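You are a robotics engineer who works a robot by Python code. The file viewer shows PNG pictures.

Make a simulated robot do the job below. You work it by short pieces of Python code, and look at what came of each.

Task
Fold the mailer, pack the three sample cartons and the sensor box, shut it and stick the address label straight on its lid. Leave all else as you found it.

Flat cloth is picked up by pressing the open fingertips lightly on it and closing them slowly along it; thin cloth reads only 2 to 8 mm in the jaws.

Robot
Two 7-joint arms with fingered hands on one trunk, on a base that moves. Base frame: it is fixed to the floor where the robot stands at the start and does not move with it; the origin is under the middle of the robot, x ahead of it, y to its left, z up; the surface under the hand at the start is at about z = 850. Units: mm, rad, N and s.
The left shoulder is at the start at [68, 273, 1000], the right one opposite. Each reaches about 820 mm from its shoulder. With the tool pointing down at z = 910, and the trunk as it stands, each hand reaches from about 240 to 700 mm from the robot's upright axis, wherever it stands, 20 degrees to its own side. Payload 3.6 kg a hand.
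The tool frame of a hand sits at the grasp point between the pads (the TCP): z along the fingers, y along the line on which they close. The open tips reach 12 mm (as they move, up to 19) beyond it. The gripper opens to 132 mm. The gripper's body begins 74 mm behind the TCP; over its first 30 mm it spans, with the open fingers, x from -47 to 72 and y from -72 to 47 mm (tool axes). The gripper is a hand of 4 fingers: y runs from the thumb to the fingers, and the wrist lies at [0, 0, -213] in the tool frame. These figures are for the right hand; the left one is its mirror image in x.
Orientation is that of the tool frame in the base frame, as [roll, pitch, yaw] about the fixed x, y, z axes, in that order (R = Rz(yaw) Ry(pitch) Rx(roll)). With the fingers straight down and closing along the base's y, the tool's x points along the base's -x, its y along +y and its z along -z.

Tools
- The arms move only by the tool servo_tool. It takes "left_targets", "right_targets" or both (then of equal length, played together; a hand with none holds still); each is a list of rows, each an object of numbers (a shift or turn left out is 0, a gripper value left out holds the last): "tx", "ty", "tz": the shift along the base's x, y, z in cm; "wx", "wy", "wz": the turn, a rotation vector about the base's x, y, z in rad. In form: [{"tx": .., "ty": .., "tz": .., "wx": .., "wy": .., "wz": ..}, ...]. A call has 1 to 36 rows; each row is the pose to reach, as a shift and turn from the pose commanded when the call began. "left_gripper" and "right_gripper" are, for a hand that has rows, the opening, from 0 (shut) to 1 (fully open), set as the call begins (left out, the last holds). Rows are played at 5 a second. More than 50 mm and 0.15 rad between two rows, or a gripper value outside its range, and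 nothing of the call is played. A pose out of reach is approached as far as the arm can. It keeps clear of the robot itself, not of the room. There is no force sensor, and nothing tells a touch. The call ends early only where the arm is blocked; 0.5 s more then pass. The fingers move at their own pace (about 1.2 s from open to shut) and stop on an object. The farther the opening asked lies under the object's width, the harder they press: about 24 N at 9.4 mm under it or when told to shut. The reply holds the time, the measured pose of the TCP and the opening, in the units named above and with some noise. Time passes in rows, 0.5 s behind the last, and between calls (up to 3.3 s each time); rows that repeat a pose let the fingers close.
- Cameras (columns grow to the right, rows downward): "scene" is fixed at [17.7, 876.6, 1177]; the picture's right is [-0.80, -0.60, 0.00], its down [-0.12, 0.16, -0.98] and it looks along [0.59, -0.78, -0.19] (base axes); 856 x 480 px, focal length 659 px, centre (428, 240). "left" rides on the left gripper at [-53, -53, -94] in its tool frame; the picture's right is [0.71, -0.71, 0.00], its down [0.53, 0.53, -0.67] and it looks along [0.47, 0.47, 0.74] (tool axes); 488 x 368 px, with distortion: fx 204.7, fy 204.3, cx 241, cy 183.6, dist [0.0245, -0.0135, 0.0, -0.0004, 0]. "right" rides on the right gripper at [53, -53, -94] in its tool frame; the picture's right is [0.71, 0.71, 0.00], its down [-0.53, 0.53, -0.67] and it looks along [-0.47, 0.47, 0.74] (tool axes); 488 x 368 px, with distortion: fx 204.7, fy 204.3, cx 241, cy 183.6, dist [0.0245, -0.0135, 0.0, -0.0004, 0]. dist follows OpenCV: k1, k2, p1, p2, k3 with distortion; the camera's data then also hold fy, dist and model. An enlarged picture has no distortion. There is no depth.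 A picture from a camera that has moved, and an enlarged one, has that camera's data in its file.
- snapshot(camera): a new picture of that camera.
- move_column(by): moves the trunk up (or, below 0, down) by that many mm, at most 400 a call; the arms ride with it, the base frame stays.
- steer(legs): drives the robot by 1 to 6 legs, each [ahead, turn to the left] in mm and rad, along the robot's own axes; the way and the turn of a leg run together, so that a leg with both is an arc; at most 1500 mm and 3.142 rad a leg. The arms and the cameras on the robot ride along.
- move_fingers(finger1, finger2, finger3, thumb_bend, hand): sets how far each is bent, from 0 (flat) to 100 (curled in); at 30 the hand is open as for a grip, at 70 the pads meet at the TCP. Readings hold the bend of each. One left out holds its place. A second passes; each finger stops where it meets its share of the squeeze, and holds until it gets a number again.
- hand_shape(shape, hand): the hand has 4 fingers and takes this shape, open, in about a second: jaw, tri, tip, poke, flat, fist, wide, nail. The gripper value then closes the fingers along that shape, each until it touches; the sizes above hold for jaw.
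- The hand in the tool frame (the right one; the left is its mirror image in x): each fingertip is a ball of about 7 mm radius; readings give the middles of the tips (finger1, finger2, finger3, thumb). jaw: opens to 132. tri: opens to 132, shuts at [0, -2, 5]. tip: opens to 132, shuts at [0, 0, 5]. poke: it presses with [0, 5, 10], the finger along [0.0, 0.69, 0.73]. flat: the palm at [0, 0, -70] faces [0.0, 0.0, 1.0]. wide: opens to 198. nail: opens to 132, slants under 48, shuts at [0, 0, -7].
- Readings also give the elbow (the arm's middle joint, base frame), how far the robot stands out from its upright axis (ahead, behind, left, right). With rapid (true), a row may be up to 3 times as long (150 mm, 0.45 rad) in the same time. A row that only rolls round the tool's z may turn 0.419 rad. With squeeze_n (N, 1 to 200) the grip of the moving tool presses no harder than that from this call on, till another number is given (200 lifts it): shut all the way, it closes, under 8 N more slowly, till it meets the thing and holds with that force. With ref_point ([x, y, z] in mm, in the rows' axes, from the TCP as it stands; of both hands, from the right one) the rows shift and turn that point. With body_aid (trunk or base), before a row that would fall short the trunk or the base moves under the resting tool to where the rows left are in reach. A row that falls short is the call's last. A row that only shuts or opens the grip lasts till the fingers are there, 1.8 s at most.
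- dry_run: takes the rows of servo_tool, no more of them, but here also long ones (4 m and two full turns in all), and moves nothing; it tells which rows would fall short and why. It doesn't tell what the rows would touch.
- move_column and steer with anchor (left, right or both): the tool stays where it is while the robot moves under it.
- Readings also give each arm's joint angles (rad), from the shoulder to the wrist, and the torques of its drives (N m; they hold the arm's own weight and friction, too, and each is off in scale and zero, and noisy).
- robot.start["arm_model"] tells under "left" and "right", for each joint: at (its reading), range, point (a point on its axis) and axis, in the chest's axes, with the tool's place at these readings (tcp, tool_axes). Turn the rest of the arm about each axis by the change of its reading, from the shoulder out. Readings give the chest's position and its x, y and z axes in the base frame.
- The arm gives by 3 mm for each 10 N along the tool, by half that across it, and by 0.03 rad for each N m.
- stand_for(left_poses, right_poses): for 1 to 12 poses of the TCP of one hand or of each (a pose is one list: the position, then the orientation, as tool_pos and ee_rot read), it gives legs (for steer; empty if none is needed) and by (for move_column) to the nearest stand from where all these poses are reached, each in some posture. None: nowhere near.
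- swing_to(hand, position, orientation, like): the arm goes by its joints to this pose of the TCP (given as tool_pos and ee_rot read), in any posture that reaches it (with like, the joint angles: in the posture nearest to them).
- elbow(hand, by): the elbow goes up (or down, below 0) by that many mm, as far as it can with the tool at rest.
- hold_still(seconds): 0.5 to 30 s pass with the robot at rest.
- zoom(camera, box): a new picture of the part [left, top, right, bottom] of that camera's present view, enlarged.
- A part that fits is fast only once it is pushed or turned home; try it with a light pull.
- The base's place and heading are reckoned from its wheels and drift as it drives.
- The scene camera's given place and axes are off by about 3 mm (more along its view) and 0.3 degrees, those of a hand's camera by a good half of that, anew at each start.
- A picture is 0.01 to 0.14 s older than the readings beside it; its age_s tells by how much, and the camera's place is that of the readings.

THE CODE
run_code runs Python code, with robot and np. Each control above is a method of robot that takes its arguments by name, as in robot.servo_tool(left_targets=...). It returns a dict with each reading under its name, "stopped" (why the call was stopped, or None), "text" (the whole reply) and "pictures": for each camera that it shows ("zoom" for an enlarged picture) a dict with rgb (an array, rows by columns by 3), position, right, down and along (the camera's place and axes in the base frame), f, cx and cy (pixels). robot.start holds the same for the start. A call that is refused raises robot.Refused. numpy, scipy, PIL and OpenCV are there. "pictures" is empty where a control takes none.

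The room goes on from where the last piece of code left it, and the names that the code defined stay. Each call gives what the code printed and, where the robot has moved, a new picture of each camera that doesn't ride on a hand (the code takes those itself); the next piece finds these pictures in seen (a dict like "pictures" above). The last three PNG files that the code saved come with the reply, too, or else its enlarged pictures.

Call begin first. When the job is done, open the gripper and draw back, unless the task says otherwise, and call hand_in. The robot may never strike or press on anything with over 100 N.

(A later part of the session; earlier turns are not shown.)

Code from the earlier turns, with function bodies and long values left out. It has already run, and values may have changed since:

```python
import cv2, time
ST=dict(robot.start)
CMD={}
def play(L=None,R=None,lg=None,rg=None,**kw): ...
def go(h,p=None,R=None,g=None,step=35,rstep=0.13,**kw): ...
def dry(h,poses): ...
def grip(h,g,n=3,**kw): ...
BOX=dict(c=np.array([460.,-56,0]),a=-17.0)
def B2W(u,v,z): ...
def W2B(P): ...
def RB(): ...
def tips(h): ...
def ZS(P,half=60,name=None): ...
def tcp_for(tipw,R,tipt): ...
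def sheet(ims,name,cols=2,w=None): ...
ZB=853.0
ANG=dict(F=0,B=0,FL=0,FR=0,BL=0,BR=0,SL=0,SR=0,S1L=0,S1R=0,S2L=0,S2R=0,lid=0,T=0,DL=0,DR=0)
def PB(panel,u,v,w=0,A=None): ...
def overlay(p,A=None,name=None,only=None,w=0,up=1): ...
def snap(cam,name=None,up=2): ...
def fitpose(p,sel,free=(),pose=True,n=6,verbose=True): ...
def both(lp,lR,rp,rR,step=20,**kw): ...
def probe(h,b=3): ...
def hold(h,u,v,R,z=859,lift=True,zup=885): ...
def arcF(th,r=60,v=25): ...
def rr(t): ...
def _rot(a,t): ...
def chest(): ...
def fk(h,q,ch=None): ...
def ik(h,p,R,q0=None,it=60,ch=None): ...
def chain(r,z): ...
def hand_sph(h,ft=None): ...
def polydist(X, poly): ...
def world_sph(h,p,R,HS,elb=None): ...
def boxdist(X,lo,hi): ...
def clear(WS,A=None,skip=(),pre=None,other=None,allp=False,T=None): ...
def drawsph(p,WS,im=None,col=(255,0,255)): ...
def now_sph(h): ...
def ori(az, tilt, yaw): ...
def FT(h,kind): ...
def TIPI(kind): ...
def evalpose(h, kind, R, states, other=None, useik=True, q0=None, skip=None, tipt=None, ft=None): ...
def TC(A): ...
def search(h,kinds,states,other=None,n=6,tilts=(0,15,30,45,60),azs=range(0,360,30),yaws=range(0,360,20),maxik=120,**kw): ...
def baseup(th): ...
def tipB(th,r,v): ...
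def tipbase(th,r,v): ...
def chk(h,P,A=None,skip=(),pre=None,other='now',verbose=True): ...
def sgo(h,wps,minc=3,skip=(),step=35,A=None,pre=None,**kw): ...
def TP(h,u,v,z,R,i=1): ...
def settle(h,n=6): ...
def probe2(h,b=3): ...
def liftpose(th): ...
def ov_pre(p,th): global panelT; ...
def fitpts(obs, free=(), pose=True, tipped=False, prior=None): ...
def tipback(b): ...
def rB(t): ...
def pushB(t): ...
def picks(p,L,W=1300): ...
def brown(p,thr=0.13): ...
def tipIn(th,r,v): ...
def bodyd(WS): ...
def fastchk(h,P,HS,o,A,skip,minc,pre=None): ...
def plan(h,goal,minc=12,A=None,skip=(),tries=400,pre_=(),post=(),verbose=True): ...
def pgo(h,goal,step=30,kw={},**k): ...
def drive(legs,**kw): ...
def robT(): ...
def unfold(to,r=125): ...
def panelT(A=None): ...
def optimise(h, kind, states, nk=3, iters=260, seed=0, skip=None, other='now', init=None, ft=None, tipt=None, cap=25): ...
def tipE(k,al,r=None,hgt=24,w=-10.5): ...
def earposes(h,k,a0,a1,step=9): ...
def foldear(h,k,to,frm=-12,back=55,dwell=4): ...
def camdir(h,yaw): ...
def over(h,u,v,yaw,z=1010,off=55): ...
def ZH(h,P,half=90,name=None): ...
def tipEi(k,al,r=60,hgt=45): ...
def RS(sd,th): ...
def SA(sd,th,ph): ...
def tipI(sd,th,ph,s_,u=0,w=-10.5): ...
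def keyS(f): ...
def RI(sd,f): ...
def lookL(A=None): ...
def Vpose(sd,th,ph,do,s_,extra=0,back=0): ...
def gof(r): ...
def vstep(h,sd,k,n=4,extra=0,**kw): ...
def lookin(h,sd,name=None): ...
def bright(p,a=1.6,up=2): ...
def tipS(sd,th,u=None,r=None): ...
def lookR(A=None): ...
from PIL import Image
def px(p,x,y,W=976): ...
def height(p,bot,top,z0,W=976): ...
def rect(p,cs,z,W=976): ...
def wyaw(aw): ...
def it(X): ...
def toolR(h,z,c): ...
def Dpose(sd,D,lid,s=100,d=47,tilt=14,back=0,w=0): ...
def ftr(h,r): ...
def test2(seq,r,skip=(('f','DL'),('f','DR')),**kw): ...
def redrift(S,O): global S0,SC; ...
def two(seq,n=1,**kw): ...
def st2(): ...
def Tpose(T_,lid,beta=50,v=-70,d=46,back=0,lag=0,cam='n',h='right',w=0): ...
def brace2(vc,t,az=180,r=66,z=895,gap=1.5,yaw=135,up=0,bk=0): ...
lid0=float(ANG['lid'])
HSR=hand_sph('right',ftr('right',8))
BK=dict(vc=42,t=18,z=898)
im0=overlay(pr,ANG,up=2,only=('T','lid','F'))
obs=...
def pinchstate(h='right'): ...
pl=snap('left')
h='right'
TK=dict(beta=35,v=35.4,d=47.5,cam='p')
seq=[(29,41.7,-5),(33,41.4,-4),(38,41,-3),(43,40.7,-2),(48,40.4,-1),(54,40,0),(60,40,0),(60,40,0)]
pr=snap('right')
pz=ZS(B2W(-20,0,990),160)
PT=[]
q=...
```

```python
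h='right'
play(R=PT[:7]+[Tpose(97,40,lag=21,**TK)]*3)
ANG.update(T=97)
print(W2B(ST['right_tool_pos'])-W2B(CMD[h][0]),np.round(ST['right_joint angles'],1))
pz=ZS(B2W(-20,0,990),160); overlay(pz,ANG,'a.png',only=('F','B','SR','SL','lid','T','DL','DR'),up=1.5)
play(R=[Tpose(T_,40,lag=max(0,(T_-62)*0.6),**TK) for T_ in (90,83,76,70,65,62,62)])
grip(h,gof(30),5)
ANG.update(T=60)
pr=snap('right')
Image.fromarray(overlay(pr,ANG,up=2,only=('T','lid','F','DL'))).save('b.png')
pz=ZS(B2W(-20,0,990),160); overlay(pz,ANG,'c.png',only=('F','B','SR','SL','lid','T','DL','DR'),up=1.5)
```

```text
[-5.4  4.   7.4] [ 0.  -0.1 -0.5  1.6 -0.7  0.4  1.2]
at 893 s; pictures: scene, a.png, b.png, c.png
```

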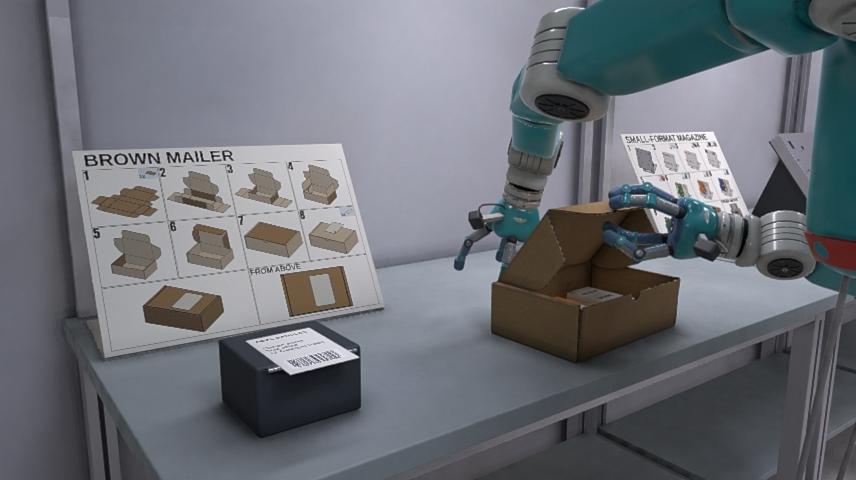

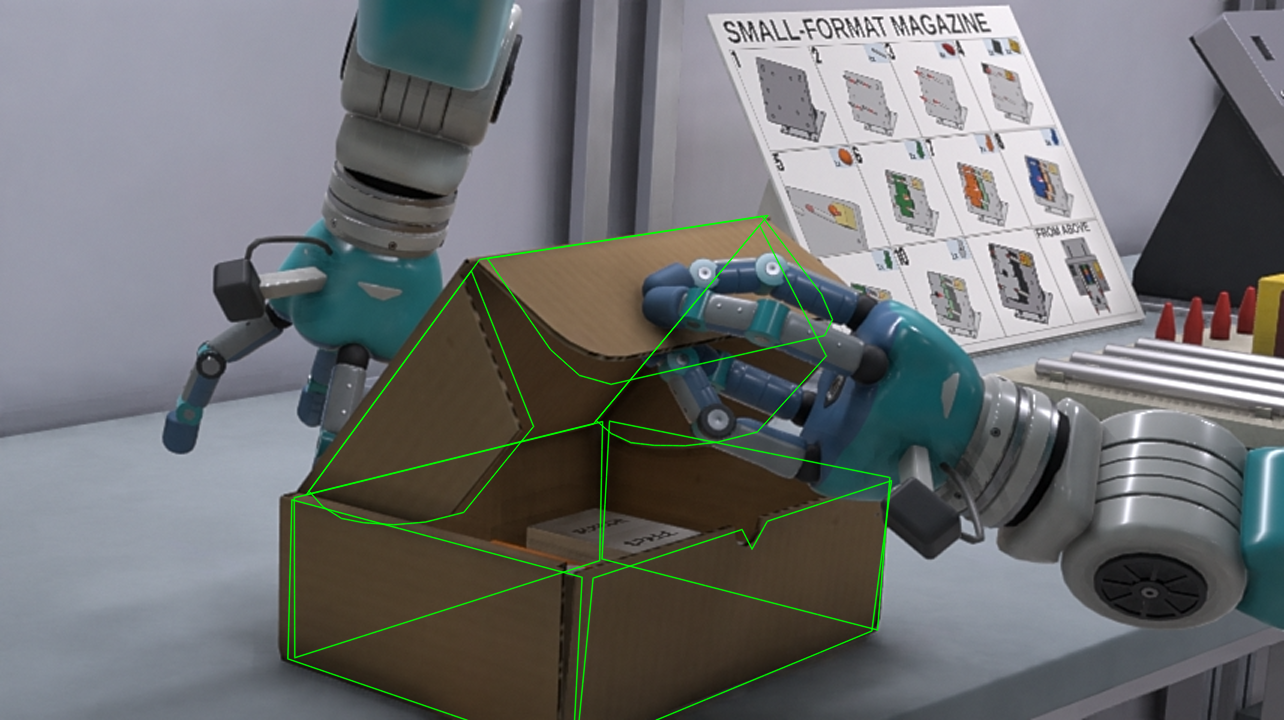

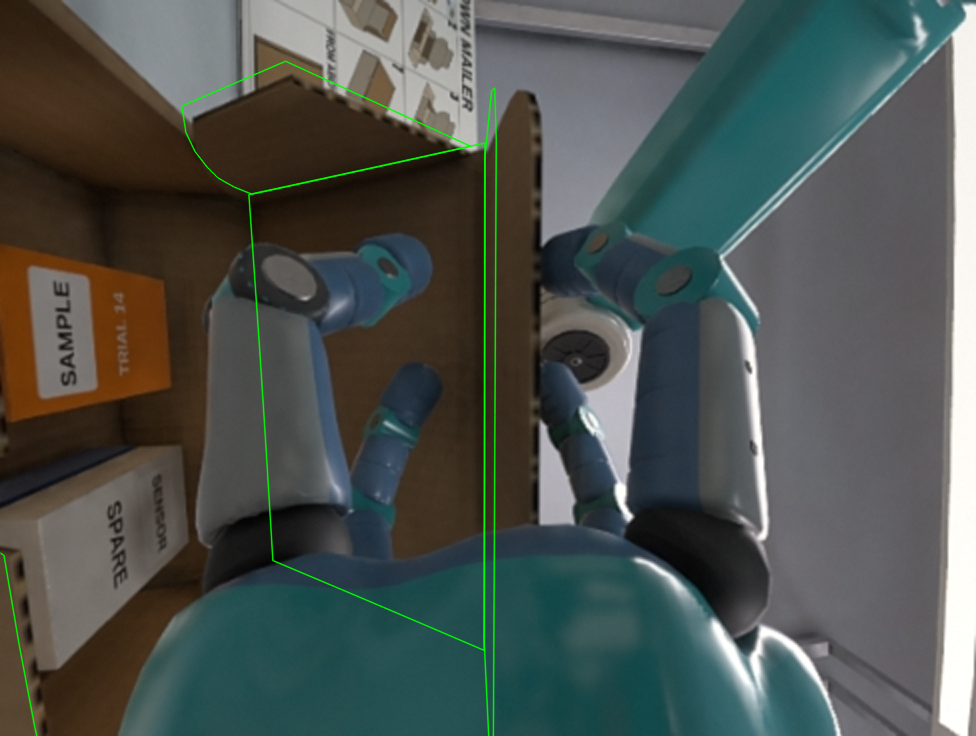

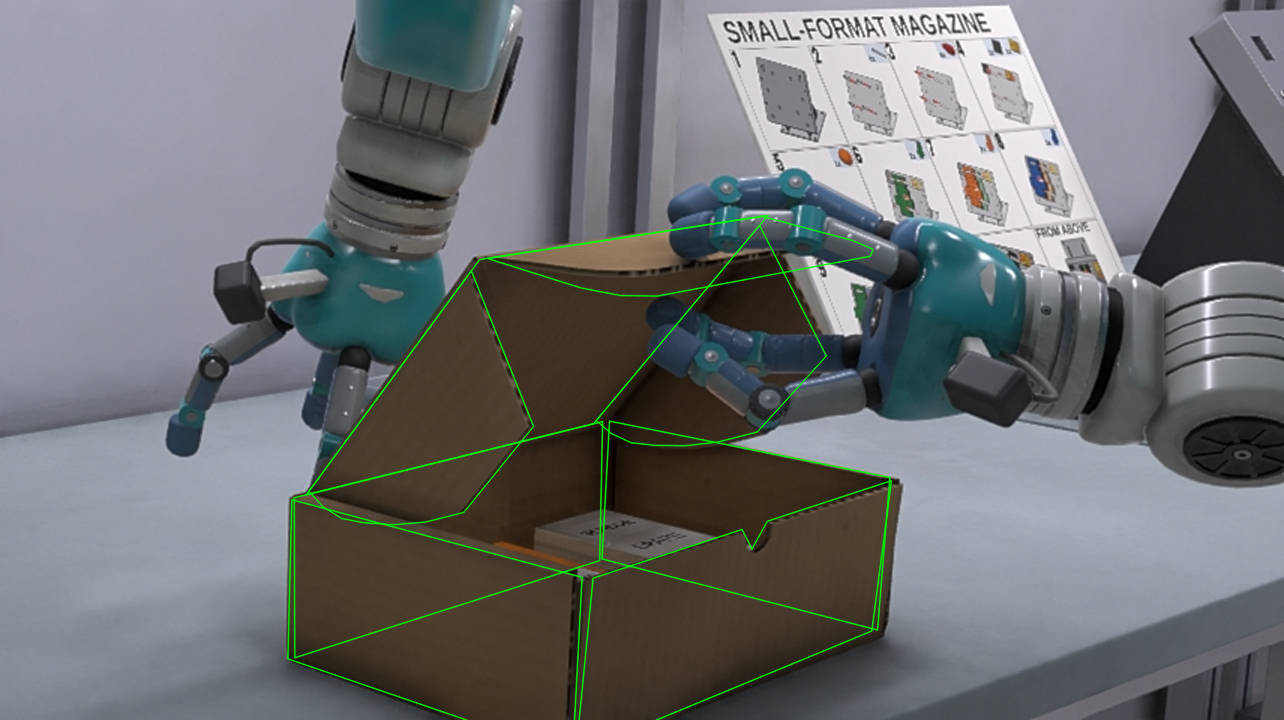

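```python
h='right'
play(R=[Tpose(55,40,back=2,**TK),Tpose(48,40,back=5,**TK),Tpose(44,40,back=12,**TK),Tpose(44,40,back=24,**TK),Tpose(44,40,back=36,**TK),Tpose(44,40,back=48,**TK)])
ANG.update(T=44)
pr=snap('right')
Image.fromarray(overlay(pr,ANG,up=2,only=('T','lid','F','DL'))).save('b.png')
pz=ZS(B2W(-20,0,970),150); overlay(pz,ANG,'c.png',only=('F','B','SR','SL','lid','T','DL','DR'),up=1.5)
def big(p,n,a=1.4,W=1300): Image.fromarray(cv2.resize(cv2.convertScaleAbs(p['rgb'],alpha=a),(W,int(round(W*p['rgb'].shape[0]/p['rgb'].shape[1]))),interpolation=cv2.INTER_CUBIC)).save(n)
big(pz,'a.png')
```

```text
at 894 s; pictures: scene, b.png, c.png, a.png
```

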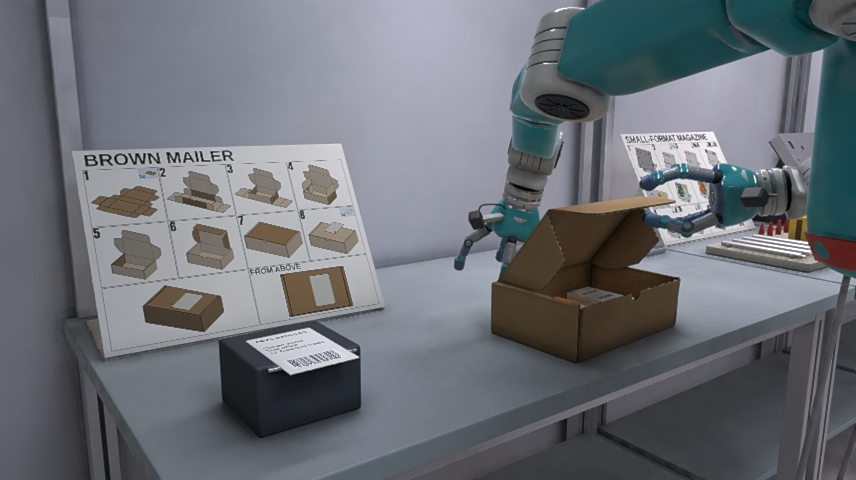

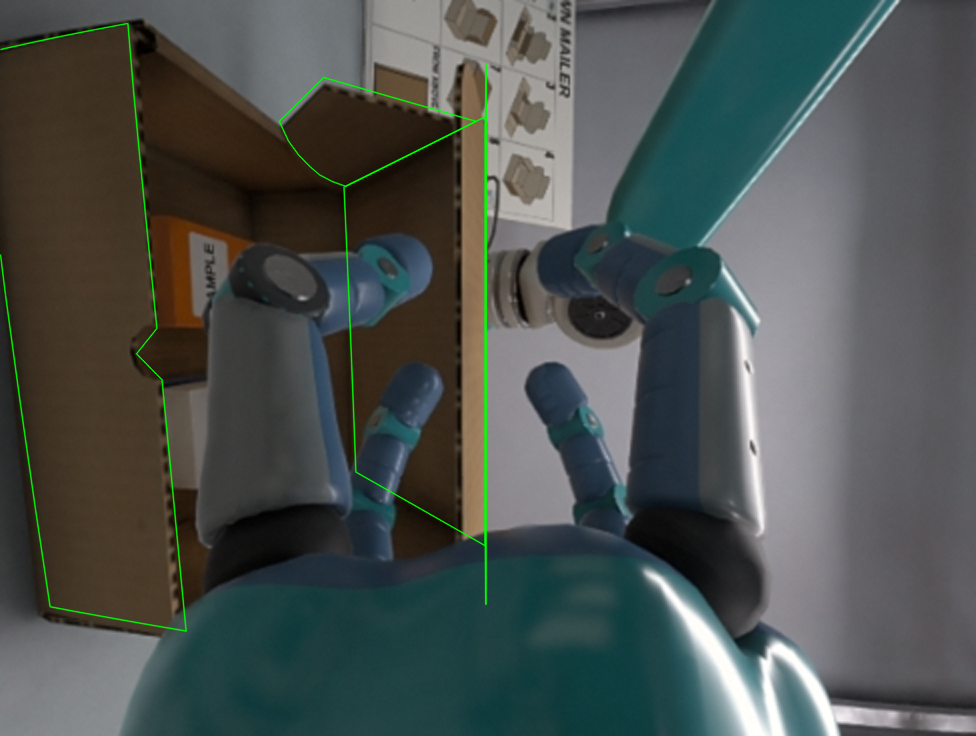

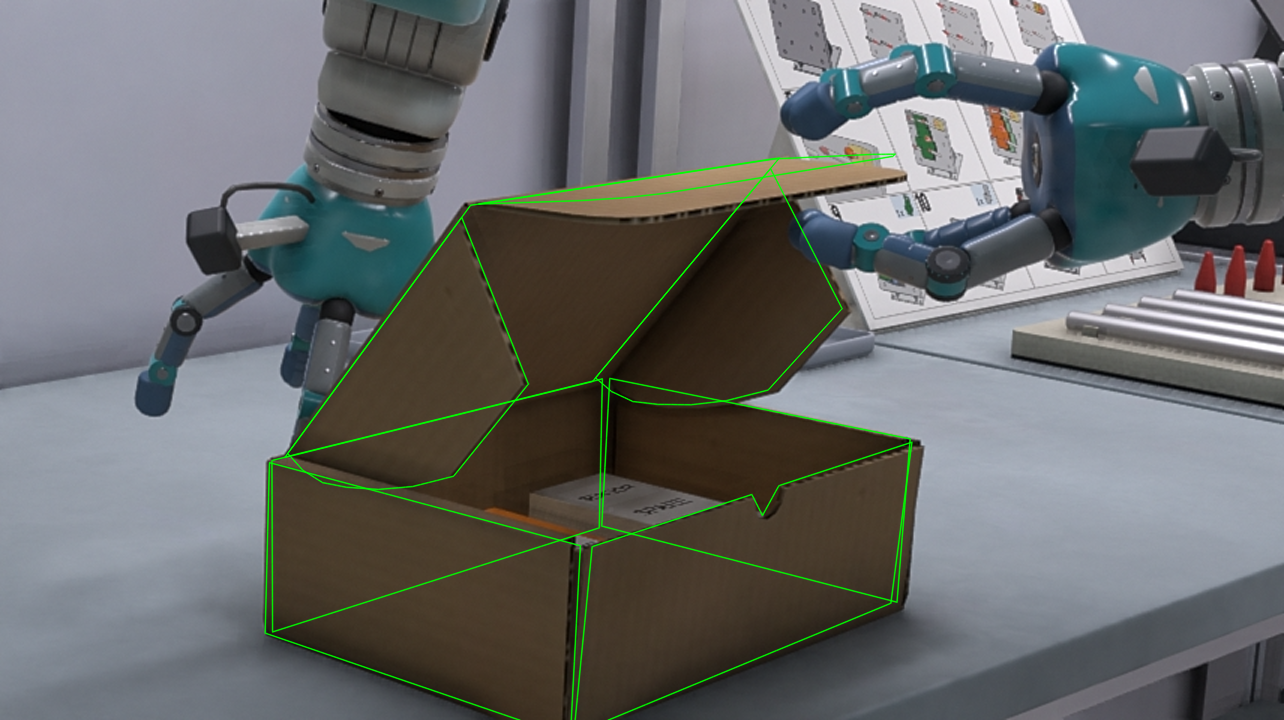

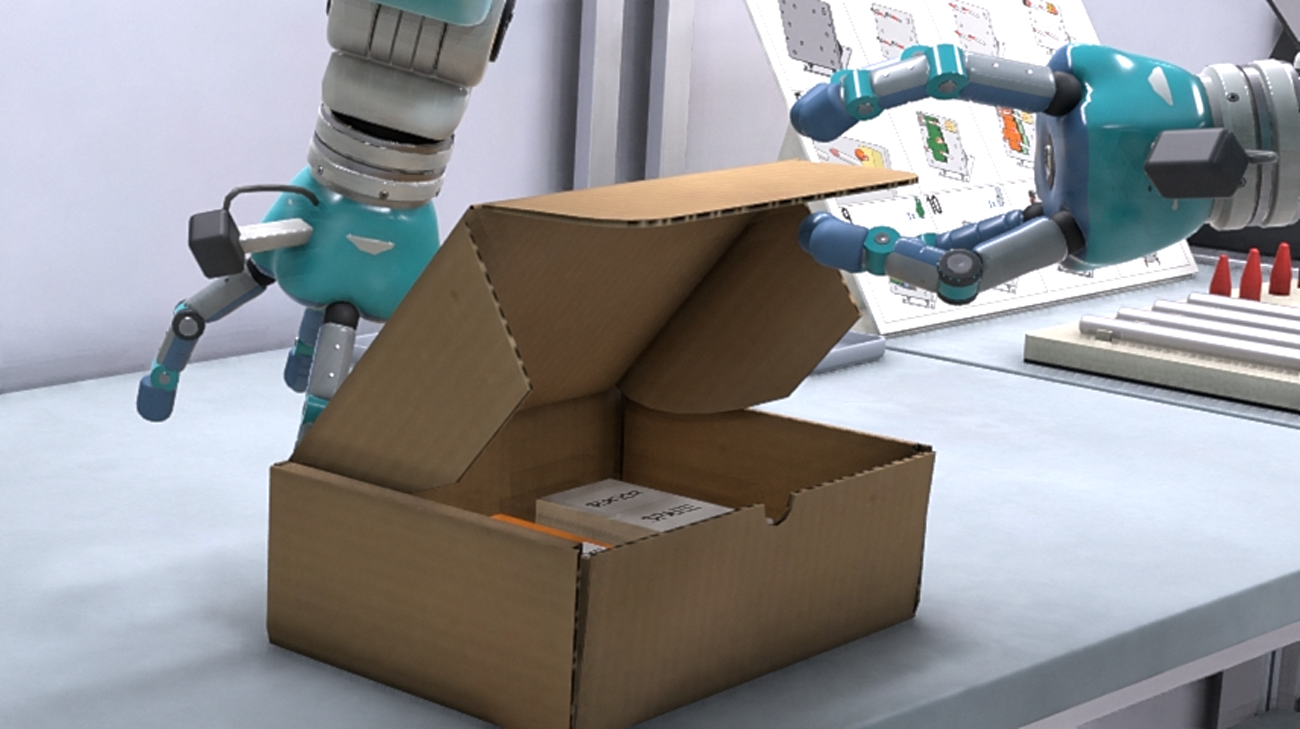

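```python
obs=picks(pz,[('lid',300,109.5,-1,472,207),('DL',270.5,175,0,530,390),('DL',216.5,175,0,458,482),('DR',270.5,-175,0,861,314),('DR',216.5,-175,0,787,397),
 ('base',76.5,122.5,-1.5,268,640),('base',-77,-122,-1.5,916,615),('SL',76.5,195.5,-1.5,271,466),('SL',-76.5,195.5,-1.5,579,549),('F',-151,117.5,-1,588,557),('F',-151,-117.5,-1,935,451),('T',365,-92,-1,917,175),('T',368,83,0,650,222)])
fitpts(obs,free=('lid','B','F','T'))
overlay(pz,ANG,'c.png',only=('F','B','SR','SL','lid','T','DL','DR'),up=1.5)
print([(round(float(x[0])),str(x[1]),x[2]) for x in clear(now_sph('left'),ANG,(),allp=True)[:3]],W2B(tips('left')))
def lid_of(al): return 180-ANG['B']-al
def Xpose(al,T_,tilt,v0=15,d=43,r=44,off=0,cam=(0,-1,0)):
    A={'lid':lid_of(al),'T':T_}; t=np.radians(tilt); z=np.array([np.sin(t),0,-np.cos(t)]); R=toolR('right',z,cam)
    lo=PB('T',300+d,v0,-8.5-off,A); e=np.array([np.cos(t),0,np.sin(t)]); m=lo+e*r/np.sqrt(2); up=lo+e*r*np.sqrt(2)
    M=panelT(A)['lid']; x=(up-[0,0,ZB]-M[:3,3])@M[:3,:3]
    return (tcp_for(B2W(*m),R,[0,0,5]),R),A,(round(x[0]-151),round(-x[2]-8.5,1))
SEQ=[(52,52,55),(47,57,55),(42,64,52),(39,75,48),(37,88,44),(35,98,40),(33,104,37),(29,104,40),(25,104,43),(21,104,46)]
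HSX=hand_sph('right',ftr('right',44)); oL=now_sph('left'); q=None
for al,T_,t in SEQ:
    g,A,u=Xpose(al,T_,t); q,e,PP=ik('right',*g,q,it=150); AA=dict(ANG); AA.update(A)
    c=clear(world_sph('right',*g,HSX,PP[3]),AA,[('f%dd'%i,'T') for i in range(4)],other=oL,allp=True)[:3]
    print(al,T_,t,'upper s,gap',u,'tip',PB('T',368,0,-1.5,A).round(0),[(round(float(x[0])),str(x[1]),x[2]) for x in c],'e%.3f'%e,np.round(q,1))
print(PB('F',-151,0,1.5))
```

```text
box [-68.2   8.3] a -12.59 {'lid': 40.5, 'B': 87.4, 'F': 87.5, 'T': 51.6} res mm [-1.1, -0.8, -1.3, -0.8, -1.9, -0.6, 0.2, 0.1, 0.1, -0.2, 0.0, 0.9, 0.7, 0.5, 0.6, 0.2, -2.2, 1.0, 1.1, -1.7, -0.4, -0.3, -0.9, 0.7, 5.1, -0.5]
[(-1, 'f0m', 'B'), (-1, 'f0m', 'lid'), (20, 'f0m', 'DL')] [[ 98.8  84.8 898. ]
 [ 99.   -8.1 898. ]
 [186.4  -8.6 926.7]
 [186.9  83.5 926.1]]
52 52 55 upper s,gap (200, np.float64(22.4)) tip [ -80.    0. 1046.] [(0, 'f0m', 'T'), (14, 'f2m', 'other:fore'), (36, 'f0d', 'lid')] e0.000 [ 1.8  0.3 -1.7  1.9  0.7 -1.5 -0.2]
47 57 55 upper s,gap (192, np.float64(20.9)) tip [ -89.    0. 1026.] [(3, 'f1m', 'T'), (29, 'f2m', 'other:fore'), (36, 'f0d', 'lid')] e0.000 [ 1.8  0.3 -1.7  2.   0.7 -1.5 -0.2]
42 64 52 upper s,gap (180, np.float64(18.7)) tip [ -94.    0. 1003.] [(7, 'f0m', 'T'), (31, 'f3d', 'lid'), (44, 'f2m', 'other:fore')] e0.002 [ 1.8  0.3 -1.8  1.9  0.7 -1.5 -0.2]
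39 75 48 upper s,gap (165, np.float64(14.3)) tip [-92.   0. 982.] [(10, 'f0m', 'T'), (18, 'f3d', 'lid'), (53, 'f2p', 'other:fore')] e0.000 [ 1.7  0.3 -1.8  1.9  0.8 -1.5 -0.2]
37 88 44 upper s,gap (149, np.float64(10.3)) tip [-83.   0. 965.] [(8, 'f2d', 'lid'), (12, 'f1m', 'T'), (54, 'f1d', 'F')] e0.000 [ 1.7  0.3 -1.7  1.9  0.8 -1.4 -0.3]
35 98 40 upper s,gap (135, np.float64(7.8)) tip [-74.   0. 953.] [(6, 'f2d', 'lid'), (13, 'f0m', 'T'), (44, 'f1d', 'F')] e0.000 [ 1.7  0.3 -1.7  1.8  0.9 -1.3 -0.3]
33 104 37 upper s,gap (126, np.float64(6.2)) tip [-69.   0. 945.] [(4, 'f3d', 'lid'), (13, 'f1m', 'T'), (37, 'f0d', 'F')] e0.000 [ 1.7  0.3 -1.7  1.8  0.9 -1.3 -0.4]
29 104 40 upper s,gap (125, np.float64(5.8)) tip [-69.   0. 934.] [(4, 'f3d', 'lid'), (13, 'f0m', 'T'), (26, 'f1d', 'F')] e0.000 [ 1.7  0.2 -1.8  1.8  0.8 -1.3 -0.3]
25 104 43 upper s,gap (124, np.float64(5.4)) tip [-70.   0. 924.] [(3, 'f3d', 'lid'), (13, 'f1m', 'T'), (16, 'f0d', 'F')] e0.000 [ 1.6  0.2 -1.8  1.8  0.7 -1.4 -0.2]
21 104 46 upper s,gap (123, np.float64(5.0)) tip [-69.   0. 914.] [(3, 'f3d', 'lid'), (5, 'f0d', 'F'), (13, 'f0m', 'T')] e0.000 [ 1.6  0.2 -1.8  1.8  0.7 -1.4 -0.2]
[-78.3   0.  927.5]
at 894 s; pictures: c.png
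```

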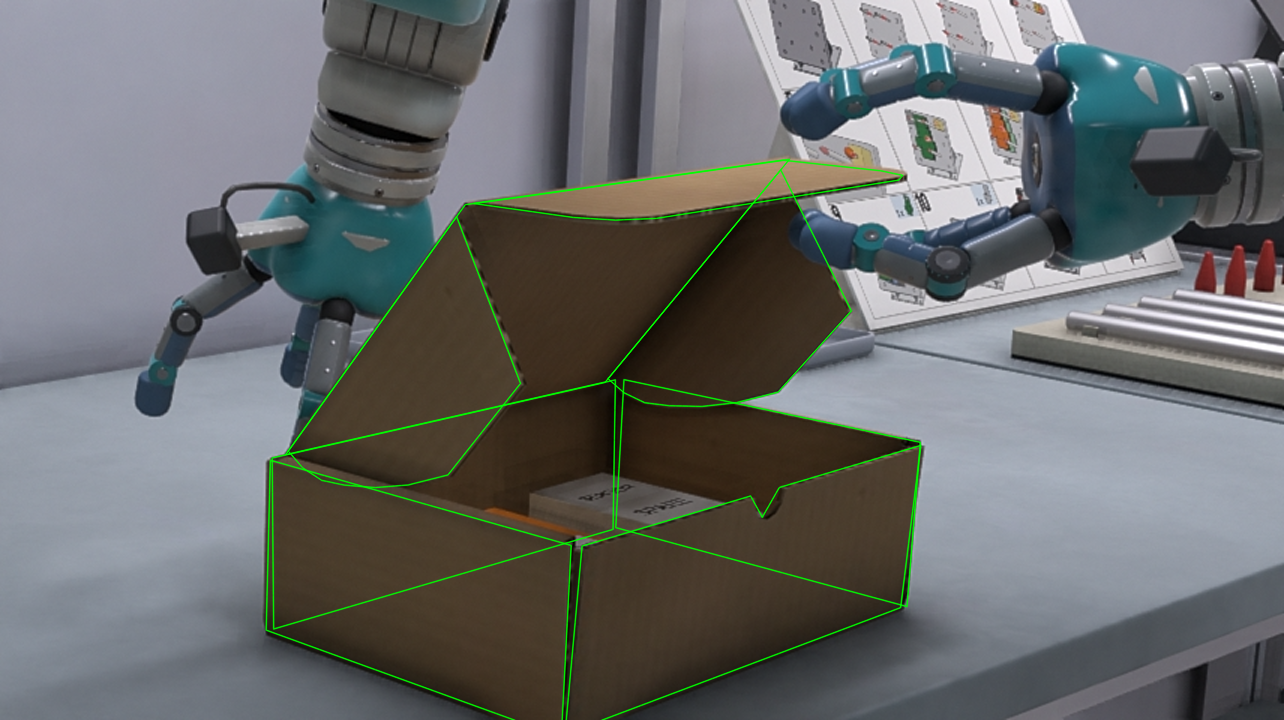

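```python
h='right'
sgo(h,[Tpose(48,40,back=70,**TK)],minc=3)
grip(h,gof(44),4)
pgo(h,Xpose(52,52,48,off=22)[0],minc=9)
print(np.round(ST['right_joint angles'],1))
def xseq(keys,n=3):
    K=np.array(keys,float); out=[]
    for a,b in zip(K[:-1],K[1:]):
        for f in np.arange(1,n+1)/n: out.append(a+(b-a)*f)
    return out
play(R=[Xpose(52,52,48,off=o)[0] for o in (14,8,3,0)])
S1=xseq([(52,52,48),(47,58,48),(42,66,46),(39,77,44),(37,88,40)])
play(R=[Xpose(*k)[0] for k in S1]+[Xpose(*S1[-1])[0]])
ANG.update(Xpose(*S1[-1])[1])
print(W2B(ST['right_tool_pos'])-W2B(CMD[h][0]),W2B(ST['left_tool_pos'])-W2B(CMD['left'][0]),ST['right_fingertips'])
pr=snap('right')
Image.fromarray(overlay(pr,ANG,up=2,only=('T','lid','F','DR','SR'))).save('b.png')
pz=ZS(B2W(-20,0,950),130); overlay(pz,ANG,'c.png',only=('F','B','SR','SL','lid','T','DL'),up=1.5)
```

```text
chk right (20.2, 'f2d', 'T', 0) of 1 q [0.15, 0.36, -0.91, 2.26, -0.39, -0.68, 1.5]
  plan right try 68 spare 1.3 n 24
[ 1.7  0.4 -1.6  1.9  0.8 -1.5 -0.4]
[-3.2  0.4 -1.8] [-4.1 -0.8  0.2] [[43.9, -0.1, 5.1], [-0.3, 44.0, 4.5], [-43.3, 0.5, 5.4], [0.2, -43.0, 5.0]]
at 906 s; pictures: scene, b.png, c.png
```

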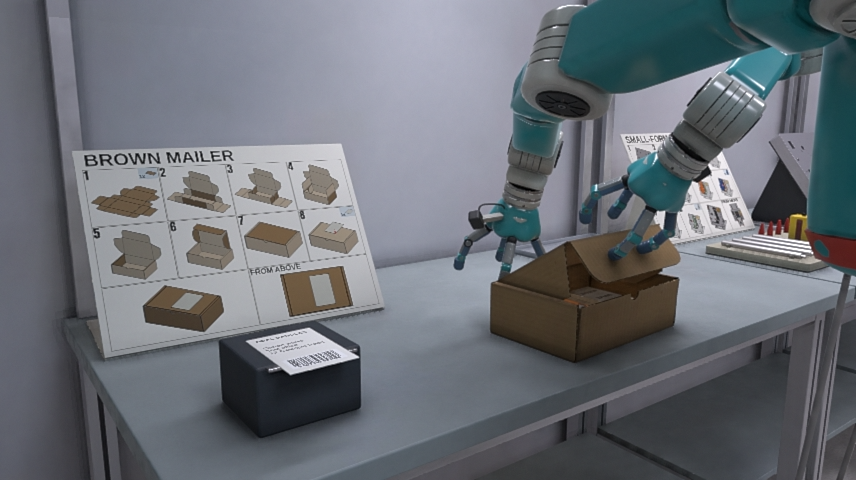

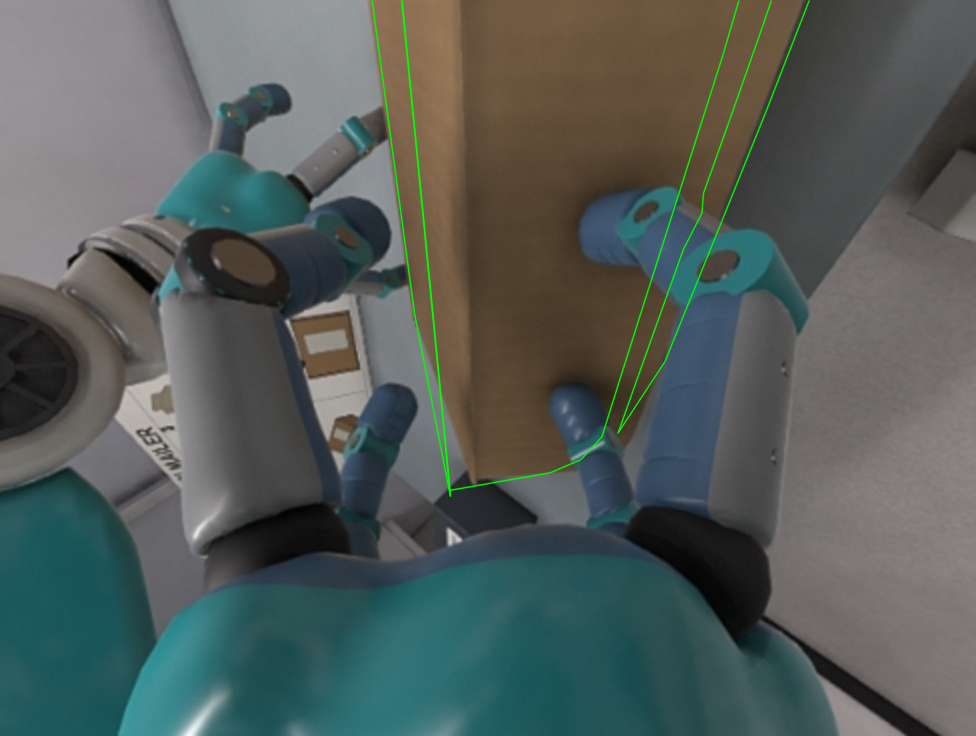

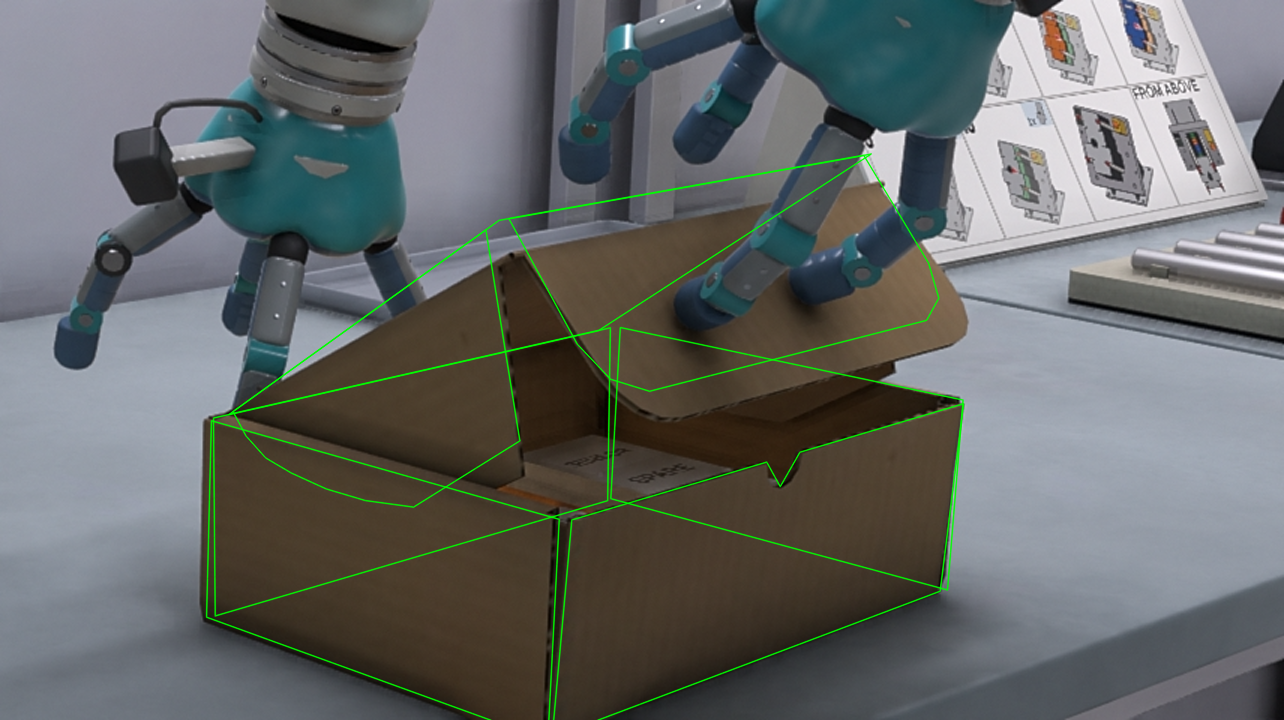

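```python
obs=picks(pz,[('lid',300,109.5,-1,512,254),('lid',300,-109.5,-1,882,183),('DL',270.5,175,0,523,476),
 ('base',76.5,122.5,-1.5,201,618),('base',-77,-122,-1.5,943,591),('SL',76.5,195.5,-1.5,205,420),('SL',-76.5,195.5,-1.5,553,513),('F',-151,-117.5,-1,962,404),('T',368,83,0,676,419),('T',368,-83,0,950,345)],W=1284)
fitpts(obs,free=('lid','B','T'))
def tipstate(h='right',pan='T'):
    M=panelT()[pan]; return ((W2B(tips(h))-[0,0,ZB]-M[:3,3])@M[:3,:3]-[300 if pan=='T' else 151,0,0]).round(1)
print('alpha',180-ANG['B']-ANG['lid'],tipstate(),PB('T',368,0,-1.5),PB('F',-151,0,1.5),W2B(tips('right')))
overlay(pz,ANG,'c.png',only=('F','B','SR','SL','lid','T','DL'),up=1.5)
```

```text
box [-65.9   7.5] a -12.44 {'lid': 60.2, 'B': 87.9, 'T': 78.7} res mm [0.5, -0.3, 0.3, -0.5, -1.1, -0.0, 0.6, 0.9, -0.3, -0.3, 0.9, 0.0, -0.8, 1.2, -0.4, -1.0, 0.0, 0.2, 0.2, 0.1]
alpha 31.842683461472433 [[ 34.6 -14.6  -9.5]
 [ 34.5  47.8 -10.3]
 [-26.1  47.5  -1.8]
 [-26.2 -14.   -1.9]] [-95.    0.  957.5] [-78.3   0.  927.5] [[ -78.   -14.6  987.3]
 [ -78.5   47.8  988. ]
 [ -30.9   47.5 1026.3]
 [ -30.9  -14.  1026.5]]
at 906 s; pictures: c.png
```

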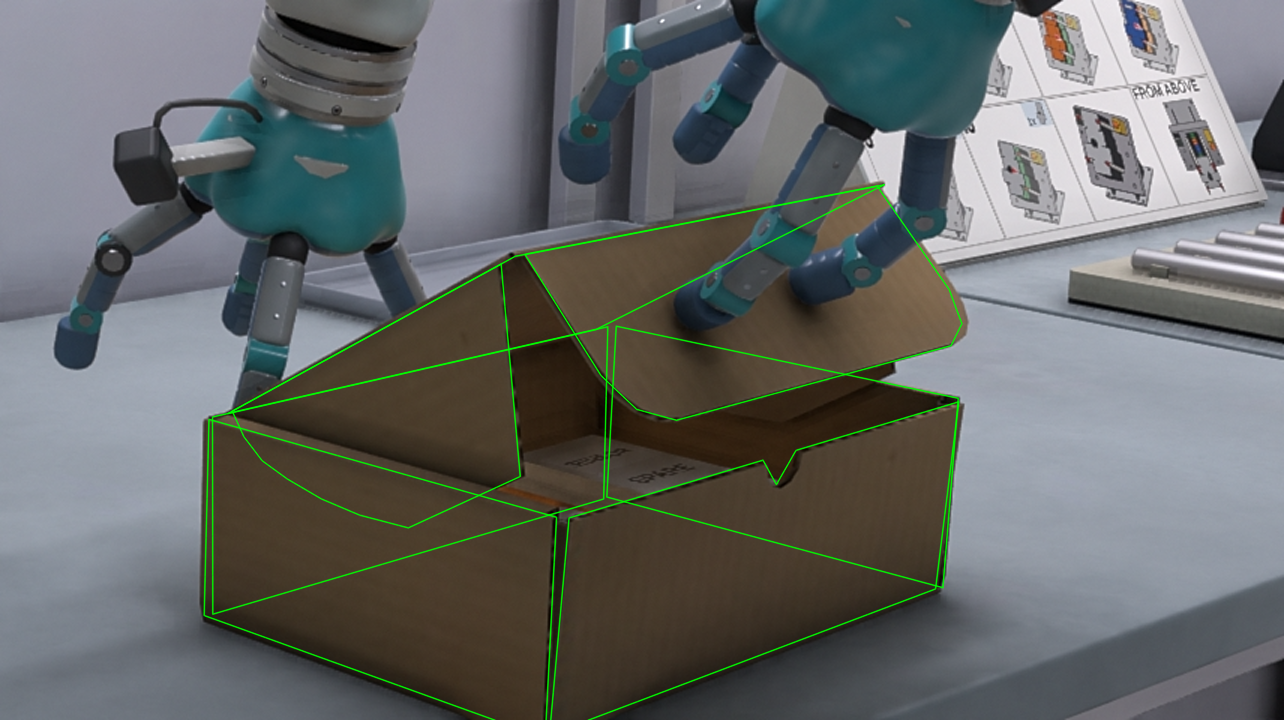

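```python
h='right'
def Xp(al,T_,tilt,off=1.3):
    d=34.5-0.148*((T_-al-46.9)+(40-tilt)); return Xpose(al,T_,tilt,v0=16.6,d=d,off=off)
dW=CMD[h][0]-Xp(31.84,78.7,40)[0][0]; print(RB().inv().apply(dW))
for k in [(31.8,90,38),(31.8,104,36),(31.8,104,30),(31.8,104,26),(27,104,32),(22,104,37),(22,104,35)]:
    g,A,u=Xp(*k); print(k,u,PB('T',368,0,-1.5,A).round(0))
S2_=xseq([(31.84,78.7,40),(32,92,37),(32,105,33)],4)
play(R=[(Xp(*k)[0][0]+dW,Xp(*k)[0][1]) for k in S2_+S2_[-1:]])
ANG.update(Xp(*S2_[-1])[1])
print(W2B(ST['right_tool_pos'])-W2B(CMD[h][0]),W2B(ST['left_tool_pos'])-W2B(CMD['left'][0]),ST['right_fingertips'])
pz=ZS(B2W(-20,0,940),115); overlay(pz,ANG,'c.png',only=('F','B','SR','SL','lid','T','DL'),up=1.5); big(pz,'a.png')
```

```text
[ 3.2 -0.5  1.4]
(31.8, 90, 38) (137, np.float64(17.4)) [-85.   0. 949.]
(31.8, 104, 36) (128, np.float64(17.5)) [-70.   0. 942.]
(31.8, 104, 30) (122, np.float64(15.6)) [-70.   0. 942.]
(31.8, 104, 26) (118, np.float64(14.0)) [-70.   0. 942.]
(27, 104, 32) (119, np.float64(14.5)) [-70.   0. 929.]
(22, 104, 37) (119, np.float64(14.5)) [-70.   0. 916.]
(22, 104, 35) (118, np.float64(13.6)) [-70.   0. 916.]
[-4.5  0.4 -1.7] [-2.9  0.3  0.4] [[43.9, -0.1, 5.1], [-0.3, 44.0, 4.5], [-43.3, 0.5, 5.4], [0.2, -43.0, 5.0]]
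at 908 s; pictures: scene, c.png, a.png
```

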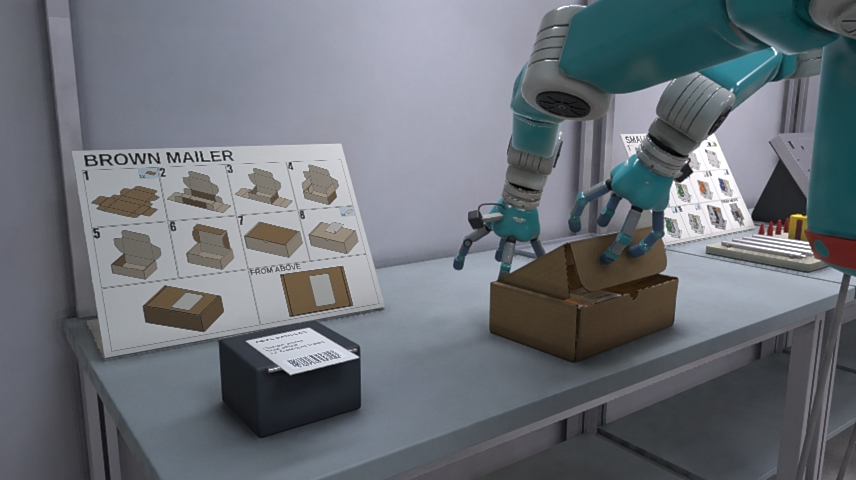

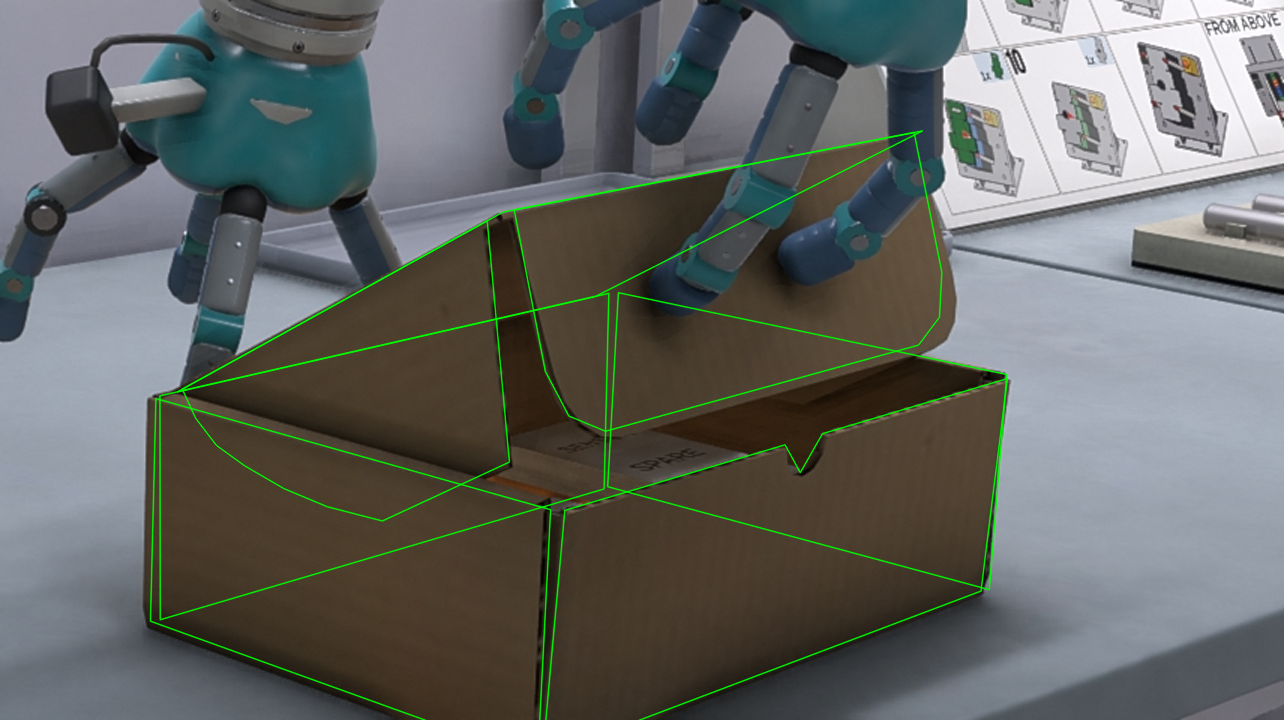

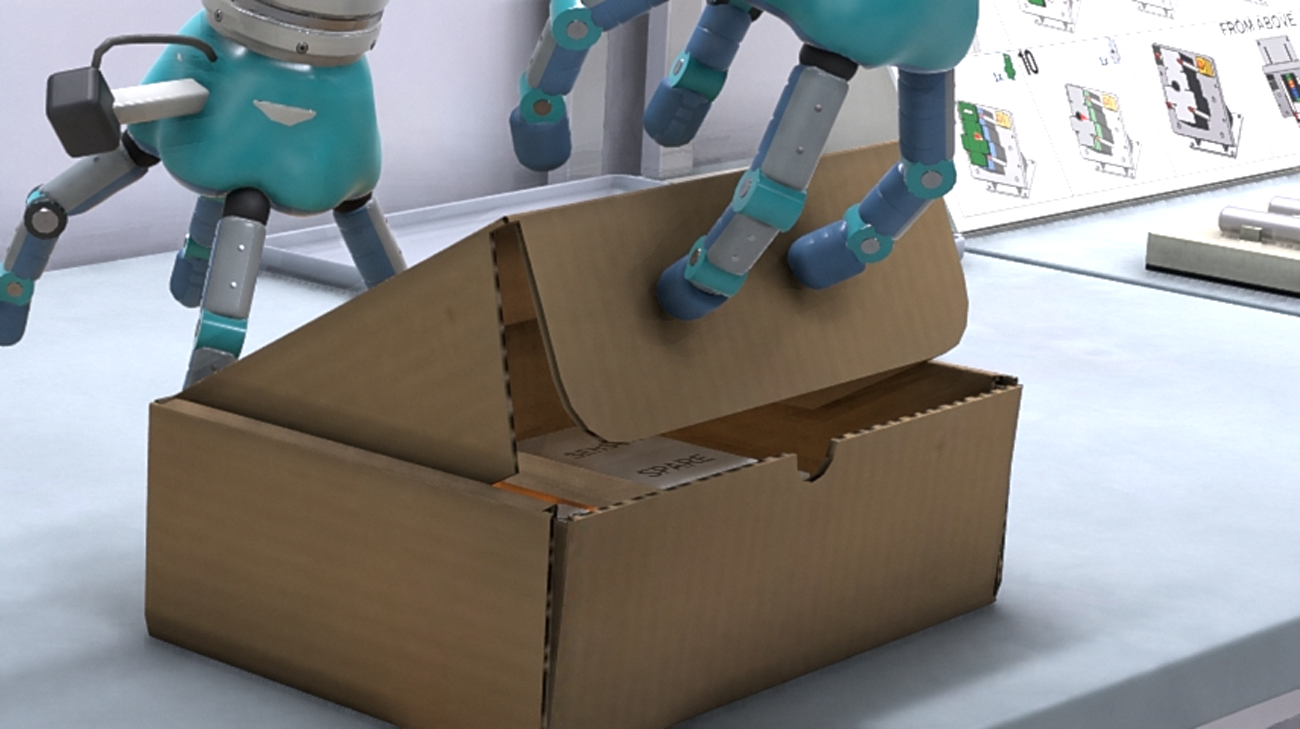

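```python
BK_=dict(c=BOX['c'].copy(),a=BOX['a']); ANG_=dict(ANG)
obs=picks(pz,[('lid',300,109.5,-1,506,218),('DL',270.5,175,0,516,471),('base',76.5,122.5,-1.5,146,632),('base',-77,-122,-1.5,997,601),('SL',76.5,195.5,-1.5,150,404),('SL',-76.5,195.5,-1.5,555,512),
 ('F',-151,-117.5,-1,1022,386),('F',-151,117.5,-1,567,521),('T',368,83,-1,622,443),('T',368,-83,-1,942,355)])
fitpts(obs,free=('lid','B','T','F'))
print('alpha',180-ANG['B']-ANG['lid'],tipstate(),PB('T',368,0,-1.5),PB('F',-151,0,1.5))
BOX.update(BK_); ANG.update(ANG_)
```

```text
box [-65.7   8.9] a -12.52 {'lid': 59.9, 'B': 88.8, 'T': 102.5, 'F': 87.3} res mm [0.7, -0.2, -0.6, 0.8, 0.3, 1.0, 0.5, -0.1, 0.8, 0.2, -2.4, 1.2, -0.4, -0.8, 1.1, -1.0, 0.3, -0.4, -0.4, -0.4]
alpha 31.35878783773464 [[ 28.6 -16.2  -8.6]
 [ 28.2  46.3  -9.6]
 [-19.1  46.3  29.3]
 [-19.3 -15.3  29.5]] [-72.5   0.  941.2] [-78.6   0.  927.5]
at 908 s; pictures: none, as the robot has not moved
```

```python
h='right'
S3=xseq([(32,105,33),(30,106.5,35),(26,106.5,39),(22,106,43)],3)
play(R=[(Xp(*k)[0][0]+dW,Xp(*k)[0][1]) for k in S3+S3[-1:]])
ANG.update(Xp(*S3[-1])[1])
print(W2B(ST['right_tool_pos'])-W2B(CMD[h][0]),W2B(ST['left_tool_pos'])-W2B(CMD['left'][0]),ST['right_fingertips'],W2B(tips(h)))
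pz=ZS(B2W(-20,0,930),110); overlay(pz,ANG,'c.png',only=('F','B','SR','SL','lid','T','DL'),up=1.5); big(pz,'a.png')
```

```text
[-1.9  0.4 -1.2] [-2.8  0.4  0.2] [[43.3, 0.6, 4.9], [-0.3, 44.0, 4.5], [-43.3, 0.5, 5.4], [0.2, -43.0, 5.0]] [[-70.5 -13.8 955.5]
 [-70.8  47.7 955.8]
 [-25.3  47.5 996.7]
 [-25.5 -14.  997. ]]
at 910 s; pictures: scene, c.png, a.png
```

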